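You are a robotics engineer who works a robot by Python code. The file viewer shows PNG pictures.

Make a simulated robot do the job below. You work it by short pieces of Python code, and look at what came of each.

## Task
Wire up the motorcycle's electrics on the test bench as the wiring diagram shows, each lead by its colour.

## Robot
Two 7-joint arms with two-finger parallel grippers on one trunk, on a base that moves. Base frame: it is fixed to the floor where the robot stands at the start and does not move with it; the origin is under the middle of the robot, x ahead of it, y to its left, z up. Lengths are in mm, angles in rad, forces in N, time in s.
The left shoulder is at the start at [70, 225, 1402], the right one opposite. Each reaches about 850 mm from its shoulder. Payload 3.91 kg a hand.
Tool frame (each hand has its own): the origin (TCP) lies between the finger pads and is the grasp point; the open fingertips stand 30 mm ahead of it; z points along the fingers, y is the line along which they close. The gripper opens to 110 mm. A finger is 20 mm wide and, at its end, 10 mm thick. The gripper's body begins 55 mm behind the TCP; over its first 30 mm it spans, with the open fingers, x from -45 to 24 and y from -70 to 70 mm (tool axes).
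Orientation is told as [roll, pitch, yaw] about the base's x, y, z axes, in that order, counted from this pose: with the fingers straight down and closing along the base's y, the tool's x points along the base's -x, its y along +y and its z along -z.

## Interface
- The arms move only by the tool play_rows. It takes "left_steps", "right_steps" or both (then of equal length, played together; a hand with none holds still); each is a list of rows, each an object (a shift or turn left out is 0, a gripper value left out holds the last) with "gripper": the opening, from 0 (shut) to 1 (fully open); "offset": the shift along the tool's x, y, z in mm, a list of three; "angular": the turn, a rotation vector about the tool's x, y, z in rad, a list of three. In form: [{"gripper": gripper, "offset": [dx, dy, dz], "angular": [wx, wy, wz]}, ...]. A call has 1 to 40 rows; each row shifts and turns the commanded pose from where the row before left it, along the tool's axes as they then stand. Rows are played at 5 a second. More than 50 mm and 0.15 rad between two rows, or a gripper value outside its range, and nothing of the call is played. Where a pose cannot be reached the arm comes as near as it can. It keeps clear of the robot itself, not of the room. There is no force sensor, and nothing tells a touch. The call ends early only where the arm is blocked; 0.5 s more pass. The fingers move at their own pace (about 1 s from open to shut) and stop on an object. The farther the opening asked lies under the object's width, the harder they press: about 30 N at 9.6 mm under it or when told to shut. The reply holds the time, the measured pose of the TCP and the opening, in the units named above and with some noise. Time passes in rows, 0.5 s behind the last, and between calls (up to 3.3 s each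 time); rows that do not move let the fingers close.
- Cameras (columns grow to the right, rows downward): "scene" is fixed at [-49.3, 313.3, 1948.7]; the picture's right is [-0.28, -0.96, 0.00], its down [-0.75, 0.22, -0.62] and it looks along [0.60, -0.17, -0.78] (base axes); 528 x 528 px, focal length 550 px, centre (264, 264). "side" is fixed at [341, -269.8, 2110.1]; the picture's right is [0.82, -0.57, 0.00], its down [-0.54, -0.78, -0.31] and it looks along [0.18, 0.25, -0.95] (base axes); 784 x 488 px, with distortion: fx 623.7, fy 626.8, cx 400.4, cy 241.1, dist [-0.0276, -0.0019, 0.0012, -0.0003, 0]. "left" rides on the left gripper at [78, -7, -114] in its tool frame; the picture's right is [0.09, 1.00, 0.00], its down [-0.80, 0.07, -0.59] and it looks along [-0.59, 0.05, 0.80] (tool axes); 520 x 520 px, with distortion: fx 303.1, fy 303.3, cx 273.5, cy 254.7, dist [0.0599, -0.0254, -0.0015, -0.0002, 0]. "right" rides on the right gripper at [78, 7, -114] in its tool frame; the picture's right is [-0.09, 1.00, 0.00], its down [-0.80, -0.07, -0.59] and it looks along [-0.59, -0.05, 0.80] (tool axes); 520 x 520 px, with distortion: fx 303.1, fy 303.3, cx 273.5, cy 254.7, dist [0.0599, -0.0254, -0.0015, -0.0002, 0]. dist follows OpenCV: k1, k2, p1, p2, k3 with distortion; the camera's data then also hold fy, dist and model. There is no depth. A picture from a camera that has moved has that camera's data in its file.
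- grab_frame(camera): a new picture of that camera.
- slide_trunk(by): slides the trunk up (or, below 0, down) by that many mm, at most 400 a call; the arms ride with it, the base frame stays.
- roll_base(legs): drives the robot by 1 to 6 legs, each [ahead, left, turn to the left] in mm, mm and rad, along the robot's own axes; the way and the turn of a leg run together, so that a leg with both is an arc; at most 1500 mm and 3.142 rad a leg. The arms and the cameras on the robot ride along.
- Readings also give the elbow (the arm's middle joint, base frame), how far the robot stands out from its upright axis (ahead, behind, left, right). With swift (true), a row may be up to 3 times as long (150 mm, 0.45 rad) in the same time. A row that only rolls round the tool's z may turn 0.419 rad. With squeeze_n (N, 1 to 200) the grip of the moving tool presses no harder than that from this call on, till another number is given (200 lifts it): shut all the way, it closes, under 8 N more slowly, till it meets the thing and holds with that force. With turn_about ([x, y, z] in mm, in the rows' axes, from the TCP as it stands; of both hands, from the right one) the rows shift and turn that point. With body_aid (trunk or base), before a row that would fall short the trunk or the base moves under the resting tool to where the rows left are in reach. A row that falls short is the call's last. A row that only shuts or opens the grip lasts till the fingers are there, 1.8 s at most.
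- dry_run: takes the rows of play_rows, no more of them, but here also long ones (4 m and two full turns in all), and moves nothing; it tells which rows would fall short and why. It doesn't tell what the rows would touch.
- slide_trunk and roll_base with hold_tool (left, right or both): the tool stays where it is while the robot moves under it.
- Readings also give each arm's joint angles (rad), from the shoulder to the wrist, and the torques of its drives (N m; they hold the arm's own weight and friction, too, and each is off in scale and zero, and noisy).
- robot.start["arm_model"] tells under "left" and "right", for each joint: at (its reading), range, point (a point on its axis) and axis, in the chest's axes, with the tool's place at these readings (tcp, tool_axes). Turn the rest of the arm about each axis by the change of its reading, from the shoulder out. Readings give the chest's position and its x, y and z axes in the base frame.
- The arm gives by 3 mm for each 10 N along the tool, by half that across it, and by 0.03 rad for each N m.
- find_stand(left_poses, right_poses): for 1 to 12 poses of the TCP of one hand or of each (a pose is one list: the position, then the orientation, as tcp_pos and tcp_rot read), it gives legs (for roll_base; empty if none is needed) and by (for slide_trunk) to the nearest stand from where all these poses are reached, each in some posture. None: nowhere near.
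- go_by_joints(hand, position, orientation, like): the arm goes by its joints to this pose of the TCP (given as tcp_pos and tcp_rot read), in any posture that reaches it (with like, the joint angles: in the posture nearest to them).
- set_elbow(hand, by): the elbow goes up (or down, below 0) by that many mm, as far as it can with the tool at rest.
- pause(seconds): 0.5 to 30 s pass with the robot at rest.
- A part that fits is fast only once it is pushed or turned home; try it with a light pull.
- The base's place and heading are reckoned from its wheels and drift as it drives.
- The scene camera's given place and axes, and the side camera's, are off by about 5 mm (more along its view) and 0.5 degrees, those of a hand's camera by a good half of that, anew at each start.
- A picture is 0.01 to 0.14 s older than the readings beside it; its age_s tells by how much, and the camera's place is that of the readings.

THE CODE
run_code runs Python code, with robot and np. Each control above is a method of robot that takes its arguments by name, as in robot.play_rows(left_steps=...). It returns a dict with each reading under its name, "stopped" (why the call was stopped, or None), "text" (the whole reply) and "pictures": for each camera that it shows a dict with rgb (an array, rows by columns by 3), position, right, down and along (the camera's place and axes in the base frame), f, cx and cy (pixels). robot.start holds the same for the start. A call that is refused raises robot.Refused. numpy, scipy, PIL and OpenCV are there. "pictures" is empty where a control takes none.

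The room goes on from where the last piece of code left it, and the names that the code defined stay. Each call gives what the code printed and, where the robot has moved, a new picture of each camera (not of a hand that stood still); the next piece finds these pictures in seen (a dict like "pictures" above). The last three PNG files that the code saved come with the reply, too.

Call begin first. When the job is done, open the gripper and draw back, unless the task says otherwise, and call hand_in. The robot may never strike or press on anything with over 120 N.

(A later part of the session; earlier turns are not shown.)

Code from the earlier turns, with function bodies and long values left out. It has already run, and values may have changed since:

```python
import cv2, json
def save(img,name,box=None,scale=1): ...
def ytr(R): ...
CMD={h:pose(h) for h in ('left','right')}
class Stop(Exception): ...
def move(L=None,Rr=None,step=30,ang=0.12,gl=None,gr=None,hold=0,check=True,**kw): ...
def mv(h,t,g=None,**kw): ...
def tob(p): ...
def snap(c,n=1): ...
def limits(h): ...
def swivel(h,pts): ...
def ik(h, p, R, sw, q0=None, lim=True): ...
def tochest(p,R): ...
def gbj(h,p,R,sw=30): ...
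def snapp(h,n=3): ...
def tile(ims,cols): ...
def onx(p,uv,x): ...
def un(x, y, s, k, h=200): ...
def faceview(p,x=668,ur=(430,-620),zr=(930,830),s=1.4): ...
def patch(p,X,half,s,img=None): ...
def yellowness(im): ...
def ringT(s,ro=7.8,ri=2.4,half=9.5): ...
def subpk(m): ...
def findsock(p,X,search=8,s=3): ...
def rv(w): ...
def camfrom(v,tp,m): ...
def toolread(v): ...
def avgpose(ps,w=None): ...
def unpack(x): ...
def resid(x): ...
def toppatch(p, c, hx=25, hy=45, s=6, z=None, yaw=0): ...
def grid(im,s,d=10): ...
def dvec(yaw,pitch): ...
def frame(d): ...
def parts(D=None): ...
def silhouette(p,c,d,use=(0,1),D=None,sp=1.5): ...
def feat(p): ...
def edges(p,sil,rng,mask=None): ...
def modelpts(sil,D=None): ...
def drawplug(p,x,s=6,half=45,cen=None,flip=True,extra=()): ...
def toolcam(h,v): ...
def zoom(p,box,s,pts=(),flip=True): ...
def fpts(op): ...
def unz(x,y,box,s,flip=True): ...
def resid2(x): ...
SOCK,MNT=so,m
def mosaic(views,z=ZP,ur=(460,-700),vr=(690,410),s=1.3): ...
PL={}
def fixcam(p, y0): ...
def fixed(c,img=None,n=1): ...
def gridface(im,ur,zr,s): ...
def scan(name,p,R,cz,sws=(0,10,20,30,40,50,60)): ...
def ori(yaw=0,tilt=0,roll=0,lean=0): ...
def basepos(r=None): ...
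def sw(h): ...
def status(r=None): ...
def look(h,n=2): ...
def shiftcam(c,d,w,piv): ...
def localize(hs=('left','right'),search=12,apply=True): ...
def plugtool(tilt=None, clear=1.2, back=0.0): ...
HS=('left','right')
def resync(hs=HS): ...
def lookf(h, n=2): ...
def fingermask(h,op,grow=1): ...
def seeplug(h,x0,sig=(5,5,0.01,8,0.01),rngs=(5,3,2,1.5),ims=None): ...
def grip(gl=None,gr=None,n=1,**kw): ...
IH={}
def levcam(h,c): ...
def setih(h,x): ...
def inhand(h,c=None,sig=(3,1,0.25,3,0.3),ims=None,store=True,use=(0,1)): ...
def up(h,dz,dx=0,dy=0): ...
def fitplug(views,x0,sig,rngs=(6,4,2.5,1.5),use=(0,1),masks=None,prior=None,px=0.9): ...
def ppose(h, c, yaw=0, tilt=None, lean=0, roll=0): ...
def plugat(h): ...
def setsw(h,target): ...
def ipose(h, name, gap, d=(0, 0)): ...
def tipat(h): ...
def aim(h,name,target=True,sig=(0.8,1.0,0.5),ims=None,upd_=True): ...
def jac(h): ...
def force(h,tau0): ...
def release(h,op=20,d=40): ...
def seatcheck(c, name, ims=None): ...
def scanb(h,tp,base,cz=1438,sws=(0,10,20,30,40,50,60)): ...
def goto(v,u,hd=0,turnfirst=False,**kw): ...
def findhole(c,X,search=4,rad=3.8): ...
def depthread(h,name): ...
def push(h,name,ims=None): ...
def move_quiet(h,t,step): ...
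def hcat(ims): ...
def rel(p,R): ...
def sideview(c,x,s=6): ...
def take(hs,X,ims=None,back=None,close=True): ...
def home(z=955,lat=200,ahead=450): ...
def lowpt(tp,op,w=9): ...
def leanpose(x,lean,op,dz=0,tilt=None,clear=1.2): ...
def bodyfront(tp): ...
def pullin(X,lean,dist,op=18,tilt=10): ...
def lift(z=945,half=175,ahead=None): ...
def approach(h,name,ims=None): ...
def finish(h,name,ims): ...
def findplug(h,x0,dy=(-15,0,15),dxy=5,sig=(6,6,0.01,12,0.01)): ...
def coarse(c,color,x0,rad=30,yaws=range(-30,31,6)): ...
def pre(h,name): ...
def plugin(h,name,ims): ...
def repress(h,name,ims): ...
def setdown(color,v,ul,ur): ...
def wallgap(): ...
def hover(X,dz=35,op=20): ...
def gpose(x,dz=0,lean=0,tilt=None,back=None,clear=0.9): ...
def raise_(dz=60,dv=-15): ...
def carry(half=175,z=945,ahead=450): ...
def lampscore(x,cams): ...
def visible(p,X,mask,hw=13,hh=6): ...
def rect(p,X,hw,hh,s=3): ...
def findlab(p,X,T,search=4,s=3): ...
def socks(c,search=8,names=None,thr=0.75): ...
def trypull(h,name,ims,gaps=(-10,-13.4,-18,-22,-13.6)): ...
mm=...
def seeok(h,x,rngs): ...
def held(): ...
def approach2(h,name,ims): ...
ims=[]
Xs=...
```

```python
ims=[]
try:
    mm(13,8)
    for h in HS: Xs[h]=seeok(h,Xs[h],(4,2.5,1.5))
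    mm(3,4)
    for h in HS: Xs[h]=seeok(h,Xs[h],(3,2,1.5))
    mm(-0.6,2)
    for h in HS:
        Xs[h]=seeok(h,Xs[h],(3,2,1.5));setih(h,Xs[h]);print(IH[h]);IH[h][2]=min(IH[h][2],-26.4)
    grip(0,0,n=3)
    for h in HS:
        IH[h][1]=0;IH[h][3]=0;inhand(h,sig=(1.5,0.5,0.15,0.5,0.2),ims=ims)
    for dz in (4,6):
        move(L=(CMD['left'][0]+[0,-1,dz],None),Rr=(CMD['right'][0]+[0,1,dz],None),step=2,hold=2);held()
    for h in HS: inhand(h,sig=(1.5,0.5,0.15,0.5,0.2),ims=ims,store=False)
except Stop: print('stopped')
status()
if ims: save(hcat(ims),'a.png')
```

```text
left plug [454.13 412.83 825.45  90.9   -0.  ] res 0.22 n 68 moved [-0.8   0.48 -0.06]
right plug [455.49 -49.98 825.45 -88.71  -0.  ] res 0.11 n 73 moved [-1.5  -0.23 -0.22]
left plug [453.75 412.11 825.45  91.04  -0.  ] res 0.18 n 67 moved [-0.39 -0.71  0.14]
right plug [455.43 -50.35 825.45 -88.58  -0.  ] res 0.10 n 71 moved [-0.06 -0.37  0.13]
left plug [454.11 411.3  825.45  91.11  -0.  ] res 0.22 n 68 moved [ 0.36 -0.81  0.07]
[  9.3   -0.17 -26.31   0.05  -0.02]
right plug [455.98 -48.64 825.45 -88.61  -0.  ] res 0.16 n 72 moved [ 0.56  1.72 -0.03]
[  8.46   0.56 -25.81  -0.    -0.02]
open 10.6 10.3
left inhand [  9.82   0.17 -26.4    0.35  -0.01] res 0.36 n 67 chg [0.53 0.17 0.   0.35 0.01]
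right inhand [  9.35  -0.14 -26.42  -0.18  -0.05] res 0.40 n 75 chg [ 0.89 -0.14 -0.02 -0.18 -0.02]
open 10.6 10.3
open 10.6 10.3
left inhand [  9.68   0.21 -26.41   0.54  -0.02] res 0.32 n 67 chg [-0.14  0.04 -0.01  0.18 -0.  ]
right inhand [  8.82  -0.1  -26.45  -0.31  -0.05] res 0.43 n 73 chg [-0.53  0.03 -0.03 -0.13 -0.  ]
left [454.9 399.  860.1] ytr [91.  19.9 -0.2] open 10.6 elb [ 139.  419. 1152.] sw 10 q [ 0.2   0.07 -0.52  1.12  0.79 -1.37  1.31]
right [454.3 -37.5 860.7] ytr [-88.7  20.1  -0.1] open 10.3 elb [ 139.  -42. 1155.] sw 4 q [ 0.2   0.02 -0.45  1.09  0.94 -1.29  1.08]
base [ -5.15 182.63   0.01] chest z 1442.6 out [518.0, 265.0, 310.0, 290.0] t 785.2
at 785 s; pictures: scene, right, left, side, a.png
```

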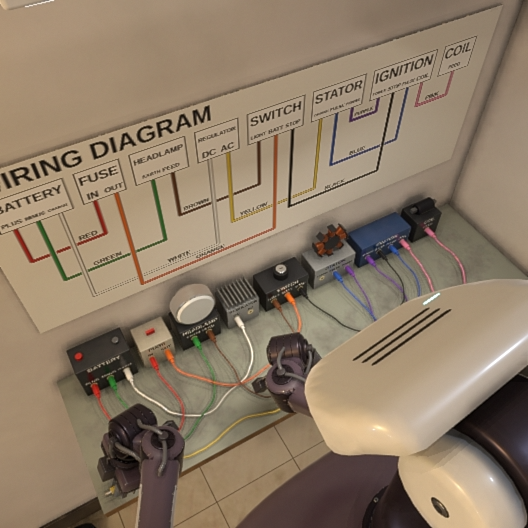

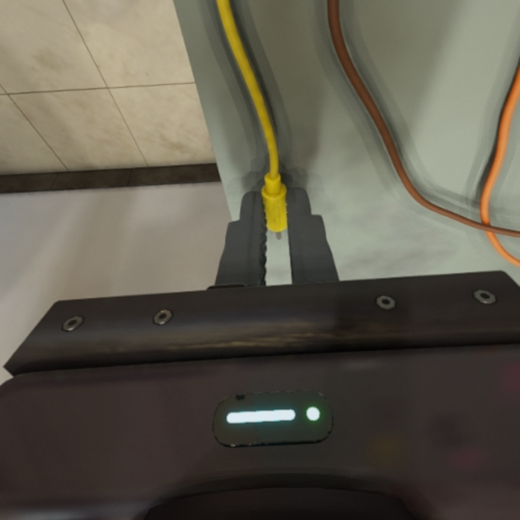

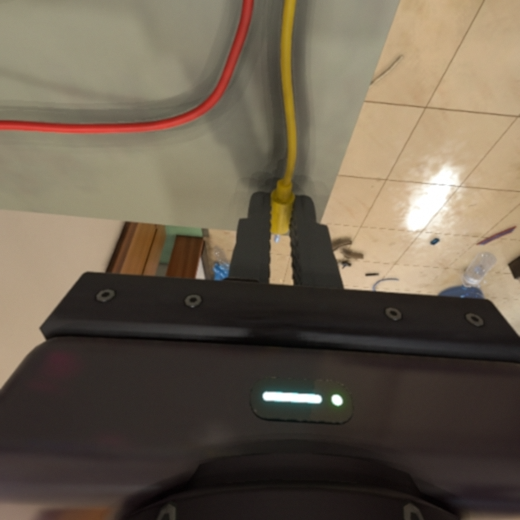

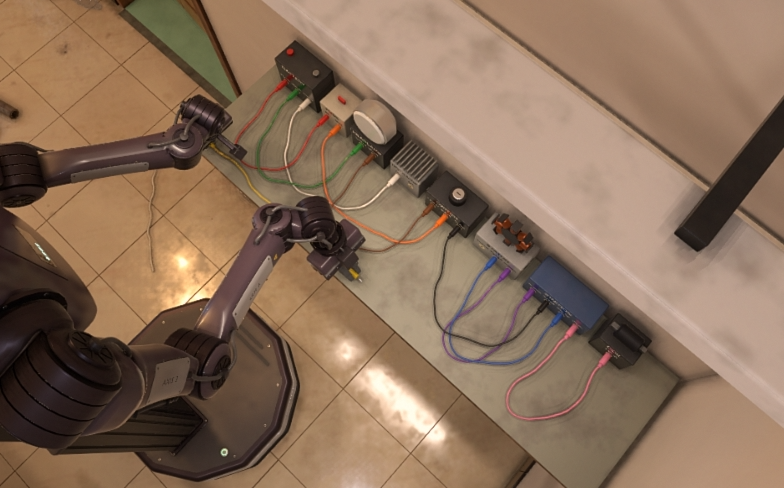

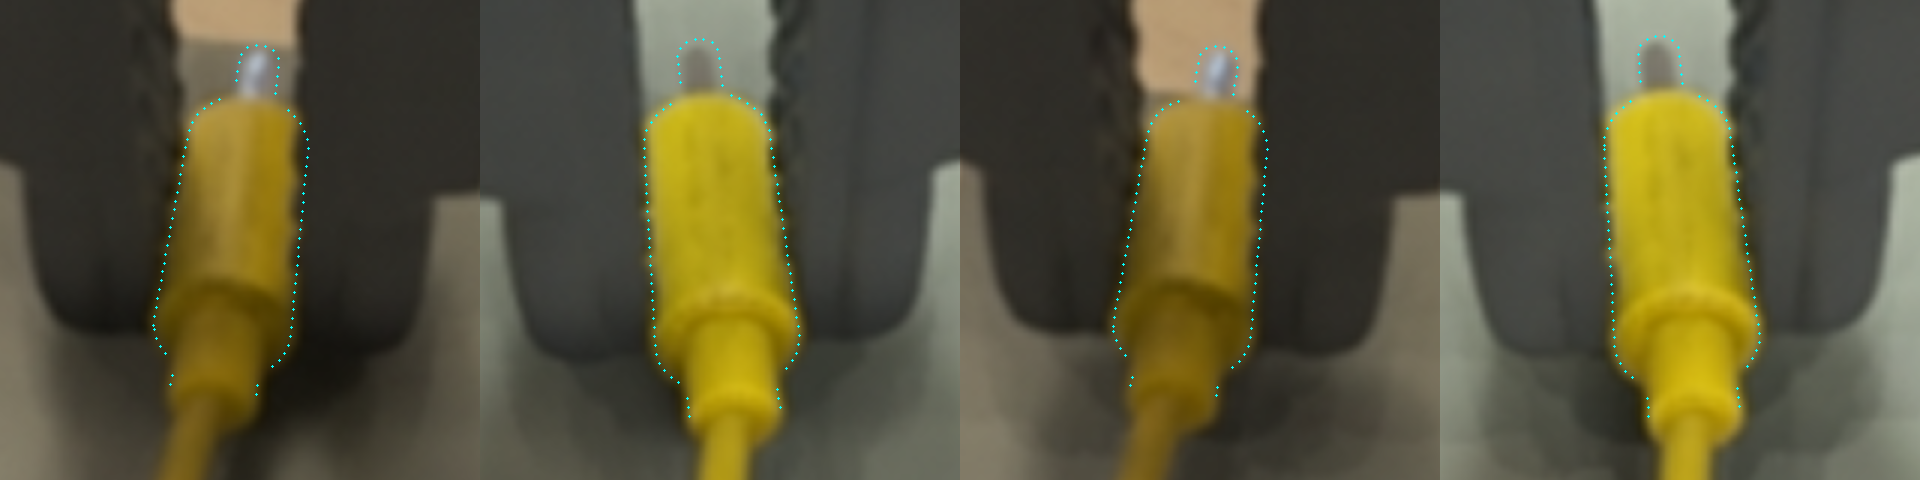

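```python
ims=[]
try:
    a,b=plugat('left'),plugat('right')
    move(L=ppose('left',a+[0,-6,35],88,lean=10),Rr=ppose('right',b+[0,6,35],-87,lean=10),step=10,hold=1);held()
    carry();held()
    goto(30,-105,0);wallgap()
    goto(122,-105,0)
    localize(search=16);localize(search=5);wallgap()
    for h in HS: inhand(h,sig=(1,0.5,0.2,0.4,0.2),ims=ims)
except Stop: print('stopped')
status();print(plugat('left'),plugat('right'))
if ims: save(hcat(ims),'a.png')
```

```text
open 10.6 10.3
open 10.6 10.2
wall gap 194
loc [ 0.74  2.45 -5.53] n [7, 7] hand z [-0.05  0.02] max res 1.1
loc [ 0.    0.01 -0.  ] n [7, 7] hand z [-0.05  0.02] max res 1.1
wall gap 207
left inhand [  9.55   0.27 -26.4    0.42   0.  ] res 0.46 n 67 chg [-0.27  0.1  -0.01  0.06  0.02]
right inhand [  8.63   0.06 -26.47  -0.29  -0.04] res 0.48 n 73 chg [-0.72  0.19 -0.05 -0.11  0.  ]
left [569.1  67.  969.4] ytr [14.3 25.  -0.1] open 10.6 elb [ 180.  233. 1163.] sw 24 q [-0.13  0.4  -0.53  1.88  0.21 -1.26  0.69]
right [ 564.6 -275.8  972.1] ytr [-15.6  24.9   0.2] open 10.3 elb [ 168. -417. 1158.] sw 18 q [-0.16  0.33 -0.5   1.88  0.39 -1.25  0.47]
base [127.06 -98.28  -0.01] chest z 1444.7 out [465.0, 265.0, 407.0, 385.0] t 794.1
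[580.16  70.77 944.13] [ 575.45 -279.25  946.25]
at 794 s; pictures: scene, right, left, side, a.png
```

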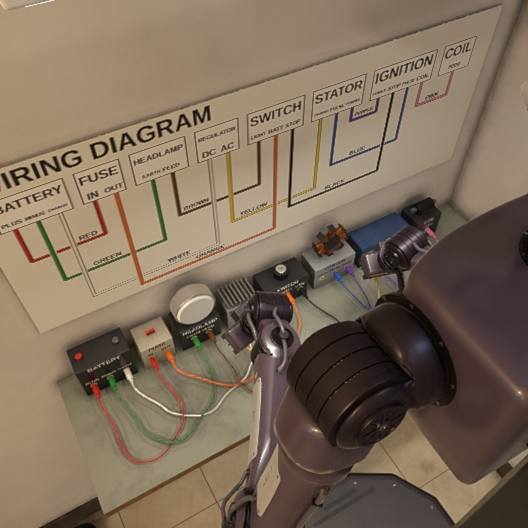

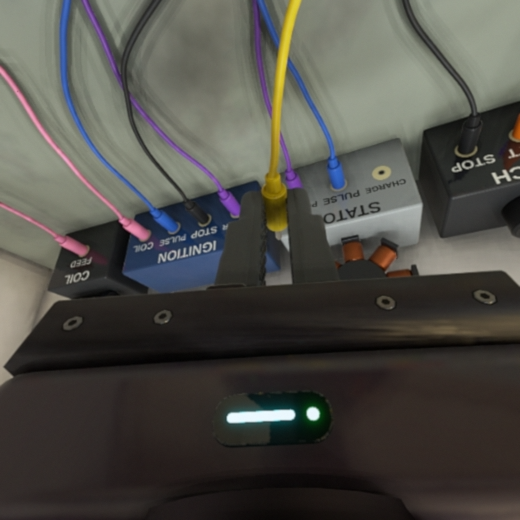

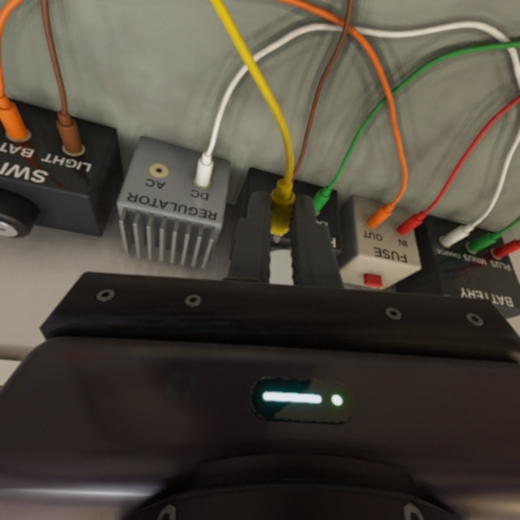

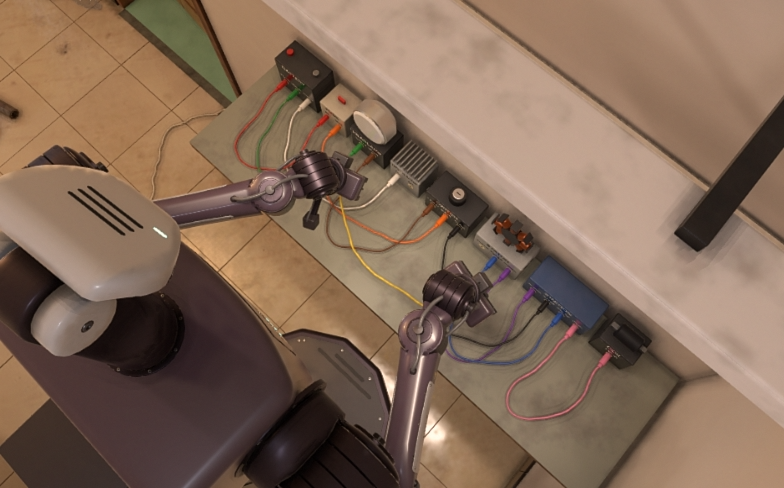

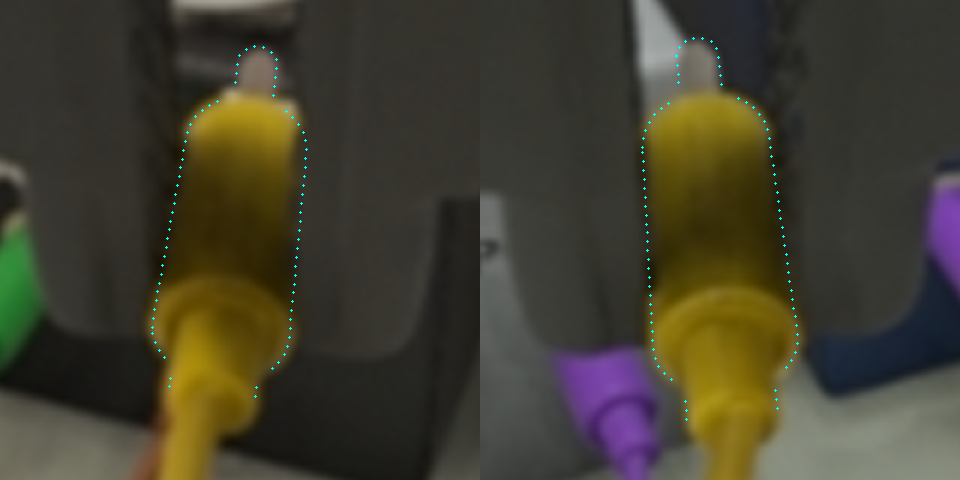

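```python
ims=[]
try:
    move(L=pre('left','REG_AC'),Rr=[ppose('right',[585,-300,950],-10,tilt=24),ppose('right',[590,-305,945],-5,tilt=23)],step=15,hold=2)
    plugin('left','REG_AC',ims)
except Stop: print('stopped')
status()
if ims: save(hcat(ims),'a.png')
```

```text
left inhand [  9.79   0.29 -26.42   0.02  -0.01] res 0.36 n 67 chg [ 0.24  0.02 -0.02  0.02 -0.01]
left REG_AC corr [ 0.29 -1.16  0.47] read [ 0.02 -0.94  0.52] n 2 hole 0.98 maxres 0.8 tip-sock [-19.42  -1.26   0.52]
left REG_AC corr [-0.31  1.11 -0.41] read [-0.48  1.06 -0.57] n 3 hole 0.75 maxres 1.1 tip-sock [-10.28   0.98  -0.37]
left REG_AC corr [ 0.02 -0.84  0.45] read [ 0.16 -0.41  1.25] n 4 hole 0.99 maxres 1.1 tip-sock [-6.93 -0.98  0.52]
left REG_AC corr [-0.46 -0.29 -0.38] read [-0.29  0.59 -0.62] n 2 hole None maxres 1.3 tip-sock [-3.61 -0.34 -0.58]
 gap -0.5 depth 0.5 side [1.7 0.6] F [0.5 0.2 0.1] slip -0.0
 gap -6.0 depth 4.6 side [ 0.  -0.9] F [ 6.1  0.  -2.1] slip -0.1
 gap -13.0 depth 8.2 side [ 1.1 -0. ] F [10.4  0.  -2.8] slip -0.3
 gap -19.0 depth 13.1 side [0.6 0.1] F [14.9 -1.2 -5.7] slip -0.3
 gap -21.0 depth 13.5 side [ 0.  -0.2] F [20.1 -2.5 -8.4] slip -0.3
 gap -13.9 depth 13.2 side [ 0.4 -0.4] F [2.8 0.9 0.7] slip -0.3
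open 19.5 10.4
REG_AC body gap 0.48 dy 0.13 [ 0.13 -0.02] res 0.21 60 5
left [639.4  -9.8 925.1] ytr [ 0.1 19.8  0.2] open 19.5 elb [ 255.  155. 1153.] sw 14 q [ 0.13  0.13 -0.5   1.45 -0.01 -1.19  0.54]
right [ 578.2 -304.5  969.5] ytr [-5.  23.1  0.1] open 10.4 elb [ 149. -368. 1150.] sw 9 q [-0.22  0.16 -0.18  1.86  0.04 -1.22  0.28]
base [126.93 -98.34  -0.01] chest z 1445.1 out [535.0, 265.0, 326.0, 328.0] t 808.8
at 809 s; pictures: scene, right, left, side, a.png
```

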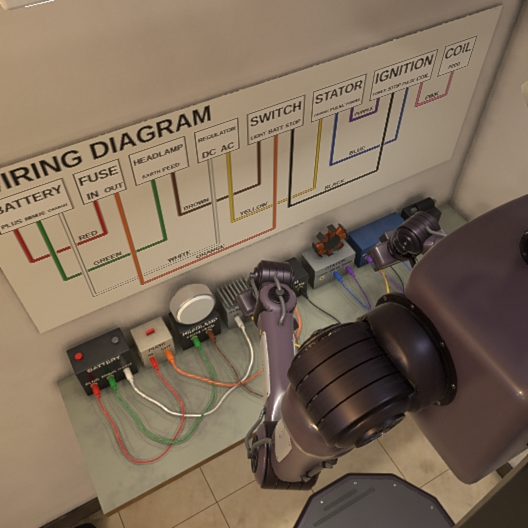

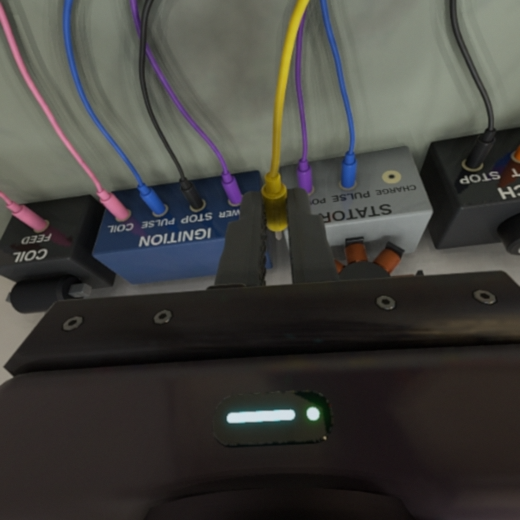

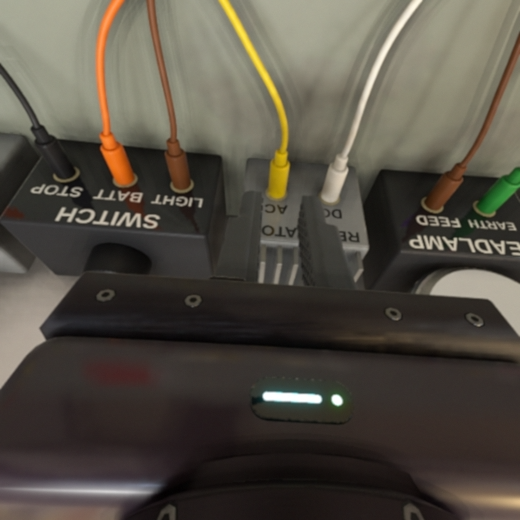

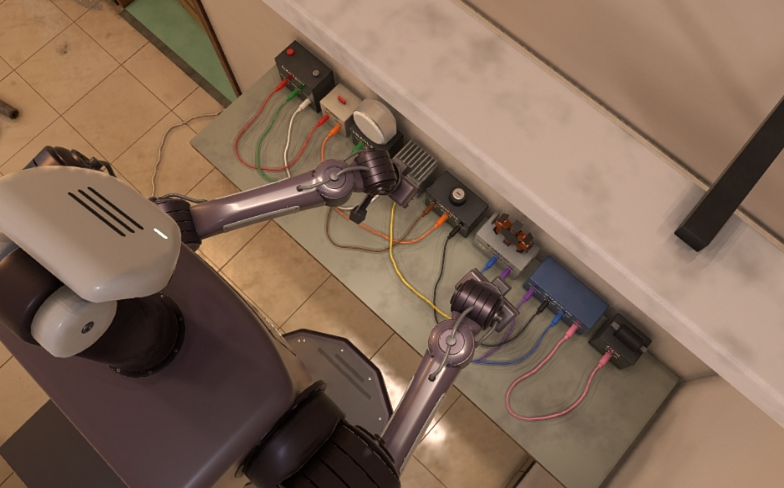

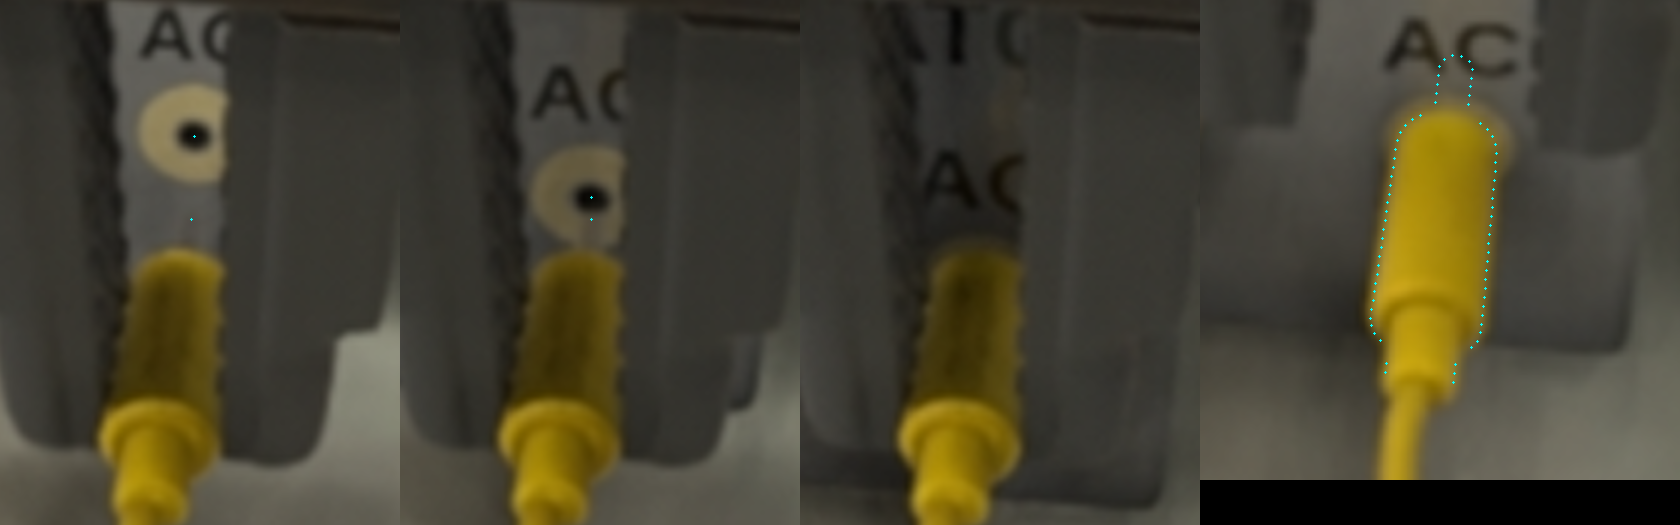

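```python
ims=[]
try:
    move(L=[([590,15,960],ori(0,22)),([550,105,965],ori(5,26))],step=25)
    yB=SOCK['ST_CHARGE'][1]
    mv('right',[ppose('right',[597,yB,950],0,tilt=24),ppose('right',[619,yB,890],0,tilt=21),ipose('right','ST_CHARGE',20)],step=18,hold=2)
    plugin('right','ST_CHARGE',ims)
except Stop: print('stopped')
status()
if ims: save(hcat(ims),'a.png')
```

```text
right inhand [  8.65  -0.03 -26.5   -0.08  -0.05] res 0.29 n 74 chg [ 0.02 -0.09 -0.03 -0.08 -0.01]
right ST_CHARGE corr [-0.13  1.49 -0.71] read [-0.03  0.49 -1.34] n 1 hole 0.99 maxres 1.0 tip-sock [-20.05   1.45  -0.66]
right ST_CHARGE corr [ 0.06 -0.65 -0.27] read [ 0.28 -1.25 -0.16] n 3 hole 0.98 maxres 1.2 tip-sock [-10.    -0.82  -0.35]
right ST_CHARGE corr [-0.15 -0.34 -0.71] read [-0.17 -1.44 -0.55] n 3 hole 0.98 maxres 1.8 tip-sock [-7.17 -0.3  -0.72]
right ST_CHARGE corr [-0.36 -0.27  0.13] read [-0.12 -1.27  0.29] n 3 hole None maxres 0.9 tip-sock [-3.35 -0.25  0.15]
 gap -0.5 depth 0.5 side [ 0.4 -1.1] F [ 3.5  1.5 -2.8] slip 0.1
 gap -6.0 depth 4.4 side [-0.2 -0.1] F [ 7.7  1.5 -2.8] slip 0.0
 gap -13.0 depth 8.9 side [ 0.3 -0. ] F [13.1  2.4 -7.1] slip -0.1
 gap -19.0 depth 13.0 side [1.  0.4] F [14.6  2.1 -6. ] slip -0.2
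 gap -21.0 depth 13.0 side [1.  0.3] F [17.8  3.  -8.1] slip -0.2
 gap -13.8 depth 12.7 side [0.9 0.1] F [ 3.9  2.5 -0.8] slip -0.1
open 19.5 19.1
ST_CHARGE body gap 0.47 dy 0.03 [-0.06 -0.03] res 0.19 63 4
left [549.3 105.8 965.7] ytr [ 5.  26.2  0.2] open 19.5 elb [ 129.  230. 1171.] sw 22 q [-0.32  0.37 -0.26  1.95 -0.07 -1.13  0.59]
right [ 638.6 -213.1  924.9] ytr [ 0.3 19.9 -0.3] open 19.1 elb [ 239. -342. 1146.] sw 8 q [ 0.09  0.08 -0.42  1.46  0.1  -1.18  0.32]
base [126.93 -98.34  -0.01] chest z 1444.0 out [536.0, 265.0, 399.0, 306.0] t 826.2
at 826 s; pictures: scene, right, left, side, a.png
```

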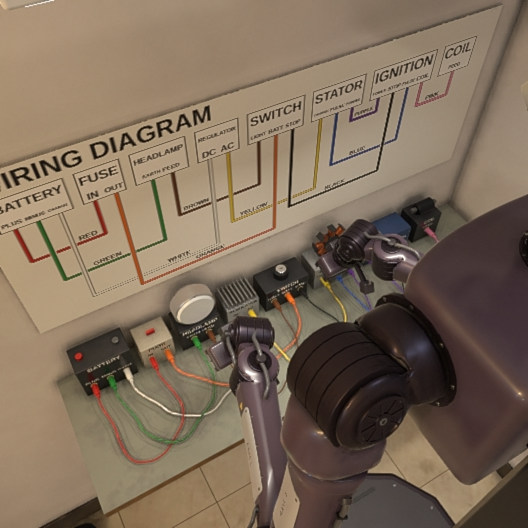

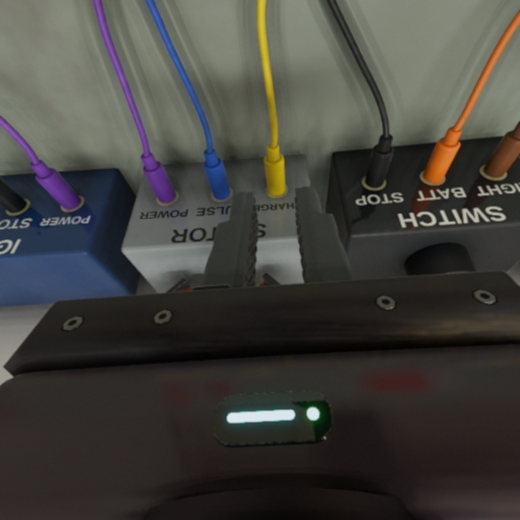

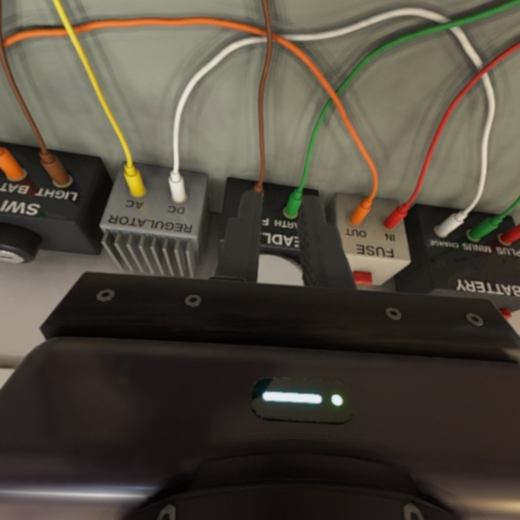

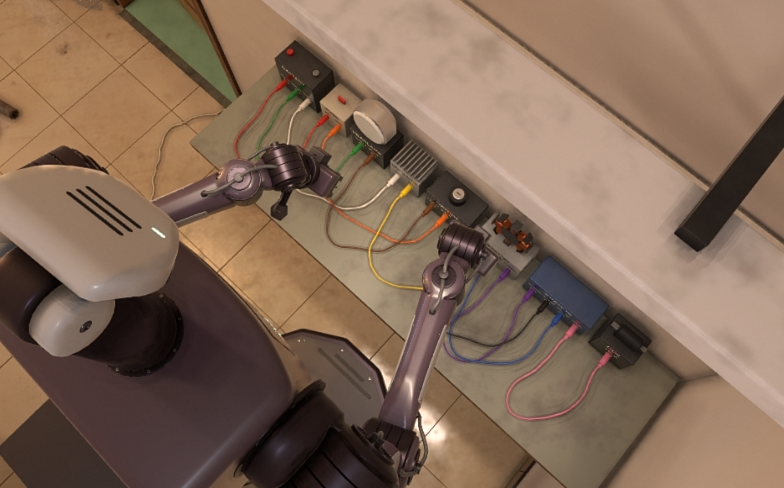

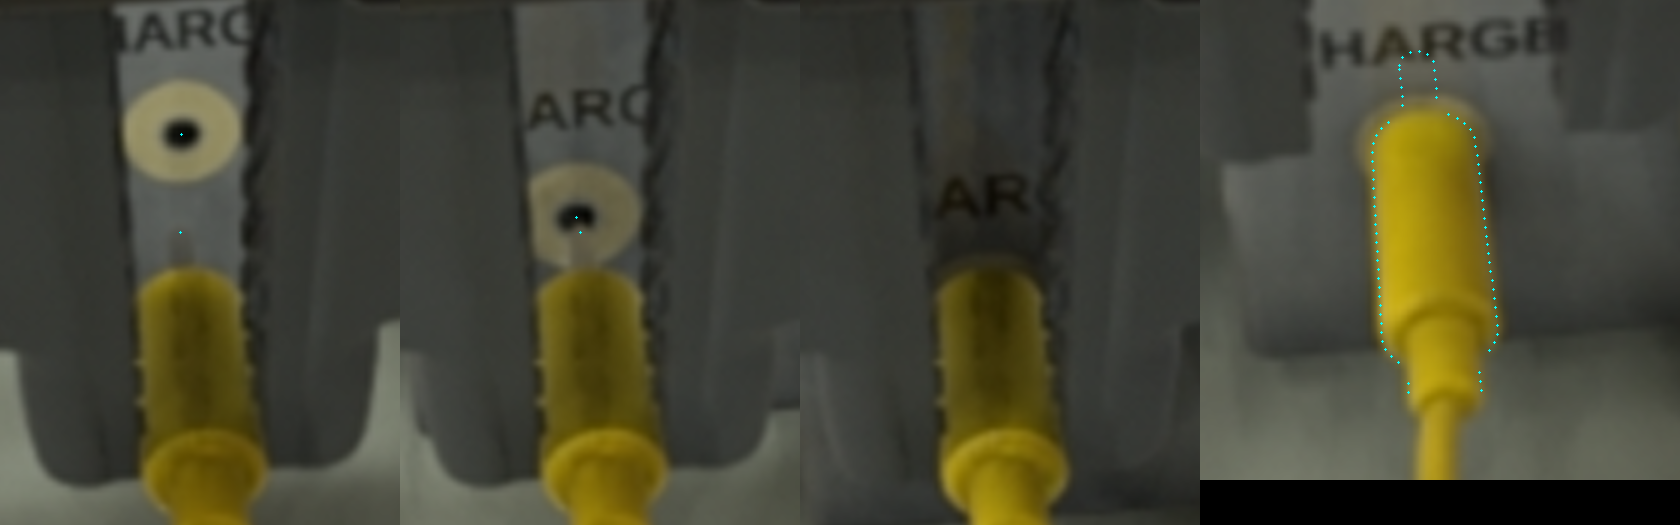

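```python
def inspectp(h,names,ims):
    IH[h]=np.array([10.2,0,-21.0,0,0])
    for n in names:
        p,R=ipose(h,n,-13.4)
        mv(h,(p-R[:,2]*52,R),step=15,hold=3)
        c=look(h,4);tmp=[];seatcheck(c,n,tmp)
        im=np.clip((tmp[0].astype(np.float32)/255)**0.7*255,0,255).astype(np.uint8)[20:440,120:380].copy()
        cv2.putText(im,n,(4,410),cv2.FONT_HERSHEY_SIMPLEX,0.7,(255,255,255),2);ims.append(im)
ims=[];ims2=[]
try:
    inspectp('right',['SW_BATT','SW_STOP','ST_CHARGE','ST_PULSE','ST_POWER'],ims)
    mv('right',[([590,-290,960],ori(0,23))],step=20)
    move(L=rel([450,200,955],ori(15,25)),Rr=rel([450,-200,955],ori(-5,25)),step=25)
    goto(125,-215,0);localize(search=16);localize(search=5);wallgap()
    mv('right',[([595,-352,950],ori(0,22))],step=20)
    inspectp('right',['IG_POWER','IG_STOP','IG_PULSE','IG_COIL','COIL_FEED'],ims2);wallgap()
except Stop: print('stopped')
status()
if ims: save(hcat(ims),'a.png')
if ims2: save(hcat(ims2),'b.png')
```

```text
SW_BATT body gap 0.46 dy 0.08 [-0.2  -0.01] res 0.37 60 3
SW_STOP body gap 0.23 dy 0.37 [-0.68 -0.02] res 0.44 58 4
ST_CHARGE body gap 0.50 dy 0.06 [-0.1  -0.02] res 0.17 62 4
ST_PULSE body gap 0.49 dy 0.21 [-0.21 -0.03] res 0.09 62 3
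ST_POWER body gap 0.68 dy 0.23 [-0.33 -0.03] res 0.16 63 4
loc [ 0.44  1.57 -1.85] n [4, 3] hand z [0.4  0.03] max res 0.8
loc [ 0.01  0.   -0.03] n [4, 3] hand z [0.39 0.04] max res 0.9
wall gap 131
IG_POWER body gap 0.55 dy 0.04 [-0.06 -0.02] res 0.35 61 4
IG_STOP body gap 0.36 dy 0.38 [-1.22 -0.03] res 0.43 62 3
IG_PULSE body gap 0.72 dy 0.07 [-0.17 -0.03] res 0.28 63 2
IG_COIL body gap 0.79 dy 0.27 [ 0.43 -0.01] res 0.36 63 3
COIL_FEED body gap 0.94 dy 0.29 [ 0.4  -0.02] res 0.36 63 2
wall gap 89
left [576.1 -16.7 955.1] ytr [14.9 25.2  0.2] open 19.5 elb [ 167.  106. 1164.] sw 23 q [-0.16  0.36 -0.39  1.82  0.12 -1.2   0.65]
right [ 636.1 -545.   925.6] ytr [-0.  20.1  0.1] open 19.1 elb [ 220. -467. 1144.] sw 5 q [ 0.02  0.07  0.29  1.48 -0.38 -1.15  0.1 ]
base [ 126.44 -217.98    0.  ] chest z 1443.8 out [531.0, 265.0, 396.0, 383.0] t 847.3
at 847 s; pictures: scene, right, left, side, a.png, b.png
```

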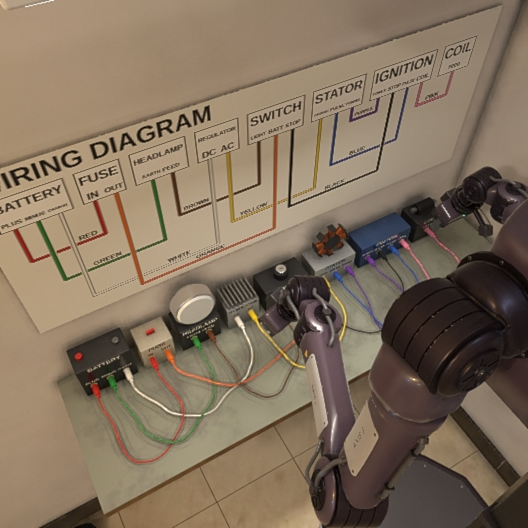

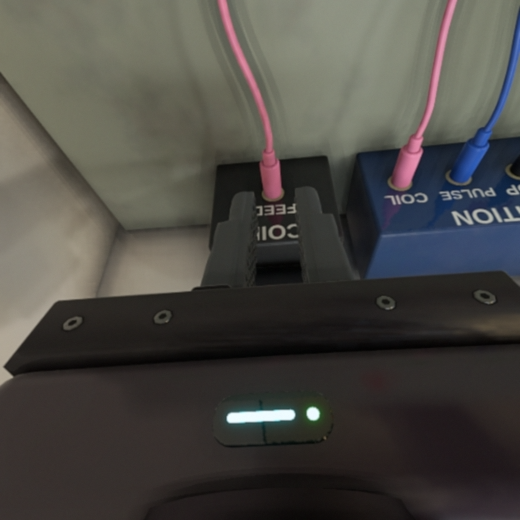

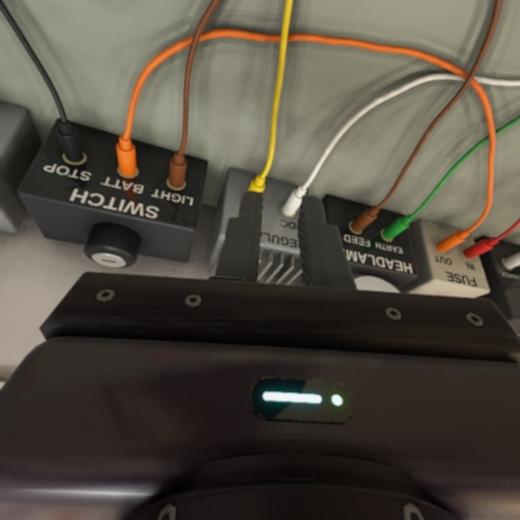

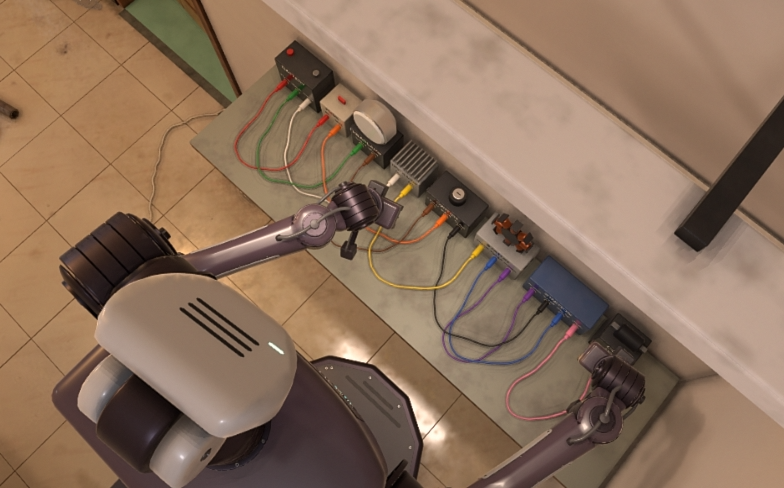

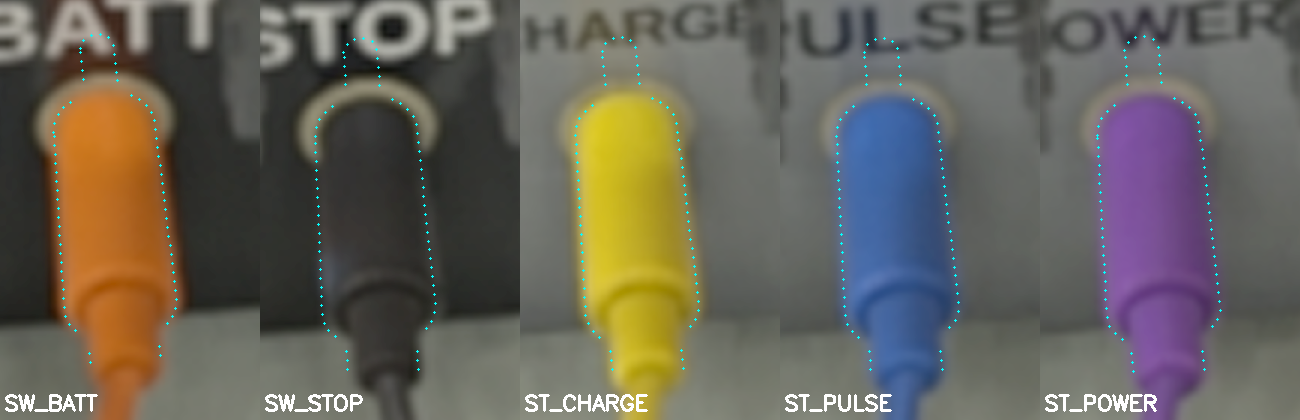

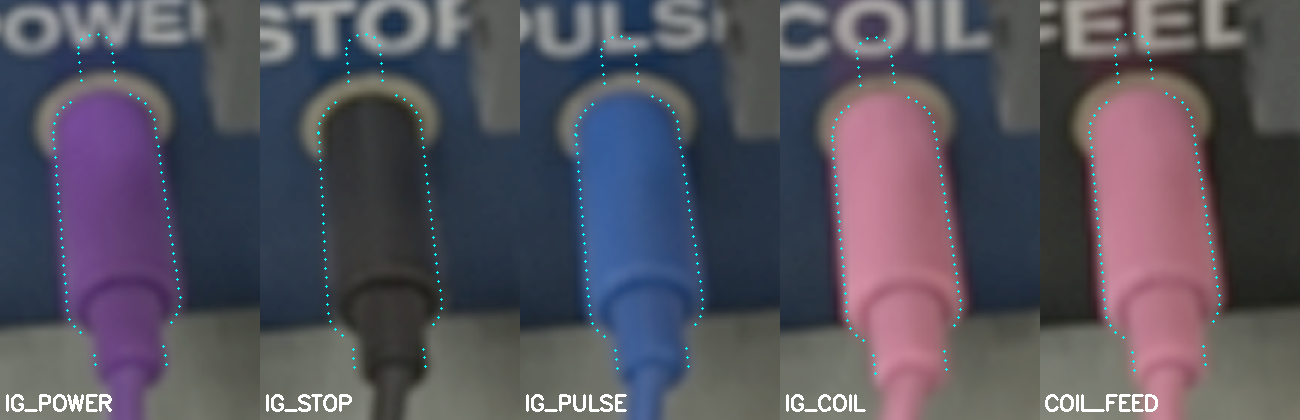

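```python
ims=[]
try:
    trypull('right','COIL_FEED',ims,gaps=(-9.5,-13.4,-18,-22,-13.6))
    ims=[ims[0],ims[2]]
    tmp=[];inspectp('right',['IG_COIL'],tmp);tmp=[]
    trypull('right','IG_COIL',tmp,gaps=(-9.5,-13.4,-18,-22,-13.6));ims+=[tmp[0],tmp[2]]
except Stop: print('stopped')
status()
if ims: save(hcat(ims),'a.png')
```

```text
right COIL_FEED corr [-0.81  1.85  0.24] read [-0.21  1.76  0.64] n 1 hole None maxres 1.5 tip-sock [ 3.03  1.85 26.6 ]
right COIL_FEED corr [ 0.25 -0.26 -0.18] read [ 1.28 -1.17 -0.72] n 1 hole None maxres 0.8 tip-sock [13.67 -0.32 -0.14]
open 19.5 10.5
 gap -9.5 read [13.9 -0.9  1. ] F [-3.6  0.  -1.2] face shift [(0.06, -0.36), (0.02, 0.19)]
 gap -13.4 read [14.2 -0.4  0.3] F [ 3.5 -0.4 -3.8] face shift [(0.23, -0.13), (0.08, -0.05)]
 gap -18 read [14.3 -0.7  0.2] F [12.4 -1.4 -7.4] face shift [(0.11, 0.37), (0.12, -0.23)]
 gap -22 read [14.3 -0.8  0.4] F [16.2  0.1 -6.3] face shift [(0.59, 1.04), (0.23, -0.25)]
 gap -13.6 read [14.5 -0.7  0.4] F [ 6.9  0.2 -5.1] face shift [(0.01, 0.21), (0.25, -0.04)]
open 19.5 19.4
COIL_FEED body gap 0.42 dy 0.46 [-0.27 -0.02] res 0.40 64 2
IG_COIL body gap 0.62 dy 0.38 [ 0.18 -0.03] res 0.36 64 3
right IG_COIL corr [1.95 1.39 0.14] read [1.52 1.12 0.52] n 3 hole None maxres 1.9 tip-sock [ 5.78  1.34 26.46]
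right IG_COIL corr [-0.08  0.63 -0.3 ] read [-0.35  0.86 -0.13] n 2 hole None maxres 0.8 tip-sock [13.25  0.73 -0.43]
open 19.5 10.6
 gap -9.5 read [14.1 -0.3  0.6] F [-9.8  0.3  3.2] face shift [(-0.03, 0.37), (-0.11, 0.19)]
 gap -13.4 read [13.6 -0.1  1. ] F [-1.3  1.5  0.6] face shift [(-0.04, 0.08), (-0.13, 0.08)]
 gap -18 read [14.   0.2  0.8] F [ 9.7  1.3 -5.7] face shift [(-0.13, -0.18), (-0.08, -0.06)]
 gap -22 read [14.2 -0.   0.2] F [17.5  0.2 -7.5] face shift [(-0.19, -0.32), (-0.02, -0.21)]
 gap -13.6 read [14.5  0.1  0.8] F [-0.2  0.6  1.3] face shift [(-0.29, -0.06), (-0.16, -0.05)]
open 19.5 19.7
IG_COIL body gap 0.38 dy 0.34 [ 0.24 -0.02] res 0.32 63 3
left [577.  -16.5 954.8] ytr [15.  25.2  0.2] open 19.5 elb [ 165.  107. 1160.] sw 23 q [-0.16  0.36 -0.39  1.82  0.12 -1.2   0.65]
right [ 637.5 -463.9  923. ] ytr [-0.3 20.1 -0.1] open 19.7 elb [ 211. -465. 1146.] sw 6 q [-0.02  0.07  0.02  1.53 -0.18 -1.15  0.18]
base [ 126.44 -217.98    0.  ] chest z 1444.7 out [532.0, 265.0, 396.0, 302.0] t 874.2
at 874 s; pictures: scene, right, side, a.png
```

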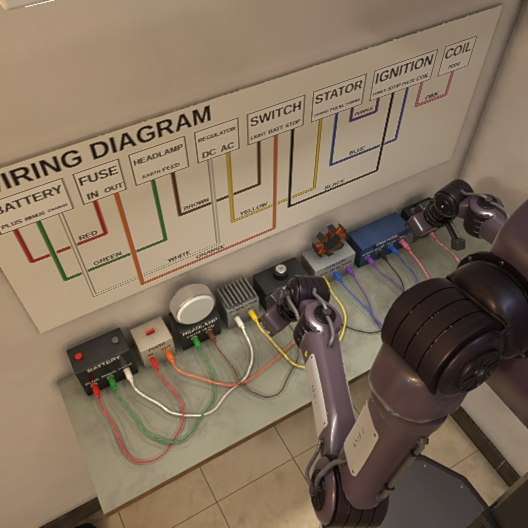

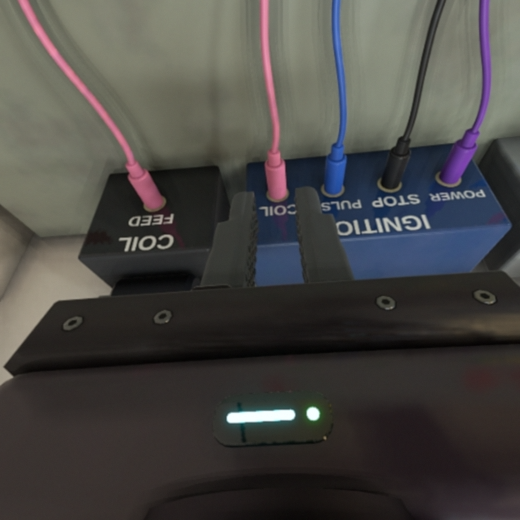

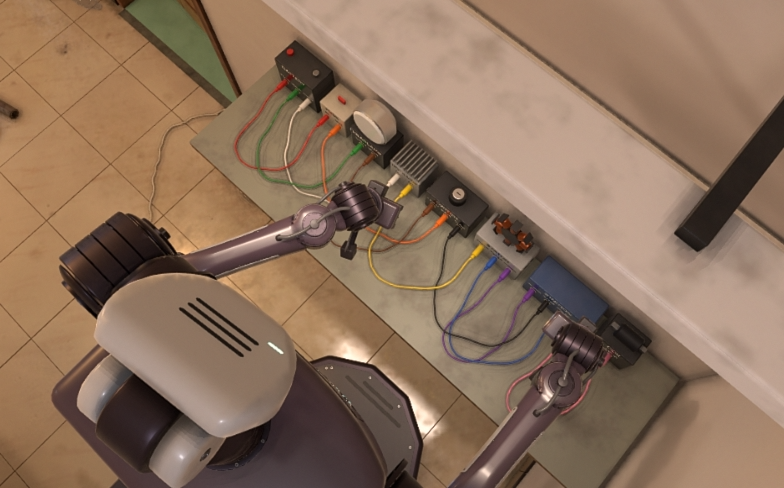

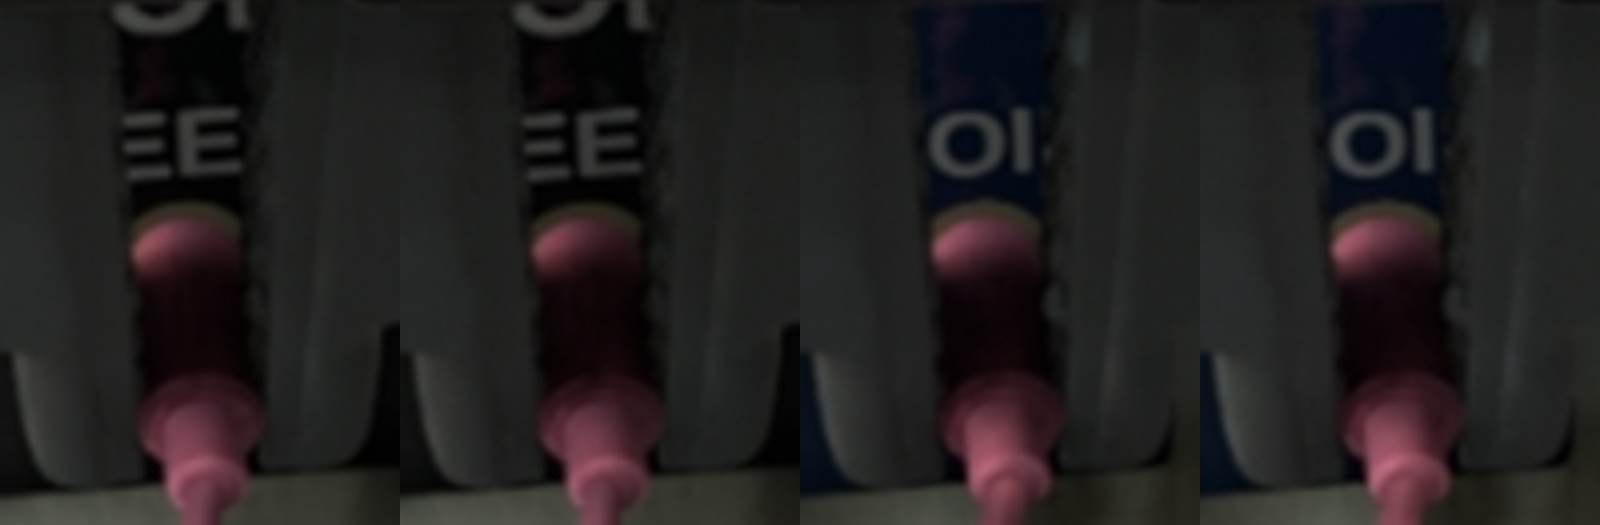

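```python
ims=[];ims2=[]
try:
    mv('right',[([590,-450,960],ori(0,23)),rel([450,-200,955],ori(-10,25))],step=25)
    goto(120,50,0);localize(search=16);localize(search=5)
    mv('right',[([595,-75,950],ori(0,22))],step=20)
    inspectp('right',['SW_LIGHT','REG_AC'],ims)
    mv('right',[([590,-20,960],ori(0,23)),rel([450,-230,955],ori(-10,25))],step=25)
    mv('left',[([595,60,955],ori(0,22))],step=20)
    inspectp('left',['REG_DC','HL_FEED','HL_EARTH'],ims)
    inspectp('left',['FUSE_OUT','FUSE_IN','BAT_CHARGE','BAT_MINUS','BAT_PLUS'],ims2)
except Stop: print('stopped')
status()
if ims: save(hcat(ims),'a.png')
if ims2: save(hcat(ims2),'b.png')
```

```text
loc [ 0.05 -4.05 -4.45] n [3, 6] hand z [-0.12 -0.18] max res 1.3
loc [-0.1   0.03  0.33] n [4, 6] hand z [-0.09 -0.22] max res 1.3
SW_LIGHT body gap -2.57 dy 0.12 [-0.47  0.02] res 0.49 57 4
REG_AC body gap 0.40 dy 0.09 [-0.35 -0.02] res 0.19 63 3
REG_DC body gap 0.70 dy 0.16 [-0.12  0.  ] res 0.33 59 4
HL_FEED body gap -2.76 dy 0.05 [-0.06  0.02] res 0.50 58 4
HL_EARTH body gap 0.76 dy 0.11 [-0.3  -0.01] res 0.51 59 4
FUSE_OUT body gap 0.68 dy 0.15 [-0.15 -0.01] res 0.13 59 4
FUSE_IN body gap 0.69 dy 0.18 [-0.17 -0.03] res 0.09 59 5
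BAT_CHARGE body gap 0.30 dy 0.20 [0.28 0.  ] res 0.47 58 3
BAT_MINUS body gap 0.49 dy -0.06 [-0.13 -0.02] res 0.43 58 2
BAT_PLUS body gap 0.67 dy 0.20 [-0.26 -0.02] res 0.45 59 2
left [636.9 374.9 926.8] ytr [-0.  20.   0.1] open 19.5 elb [ 222.  336. 1150.] sw 15 q [ 0.04  0.19  0.2   1.44 -0.54 -1.1   0.36]
right [ 569.8 -184.9  954.8] ytr [-10.5  25.    0.1] open 19.7 elb [ 134. -218. 1153.] sw 10 q [-0.26  0.16 -0.12  1.84  0.07 -1.15  0.29]
base [122.51  49.49  -0.01] chest z 1445.3 out [539.0, 265.0, 401.0, 327.0] t 901.2
at 901 s; pictures: scene, right, left, side, a.png, b.png
```

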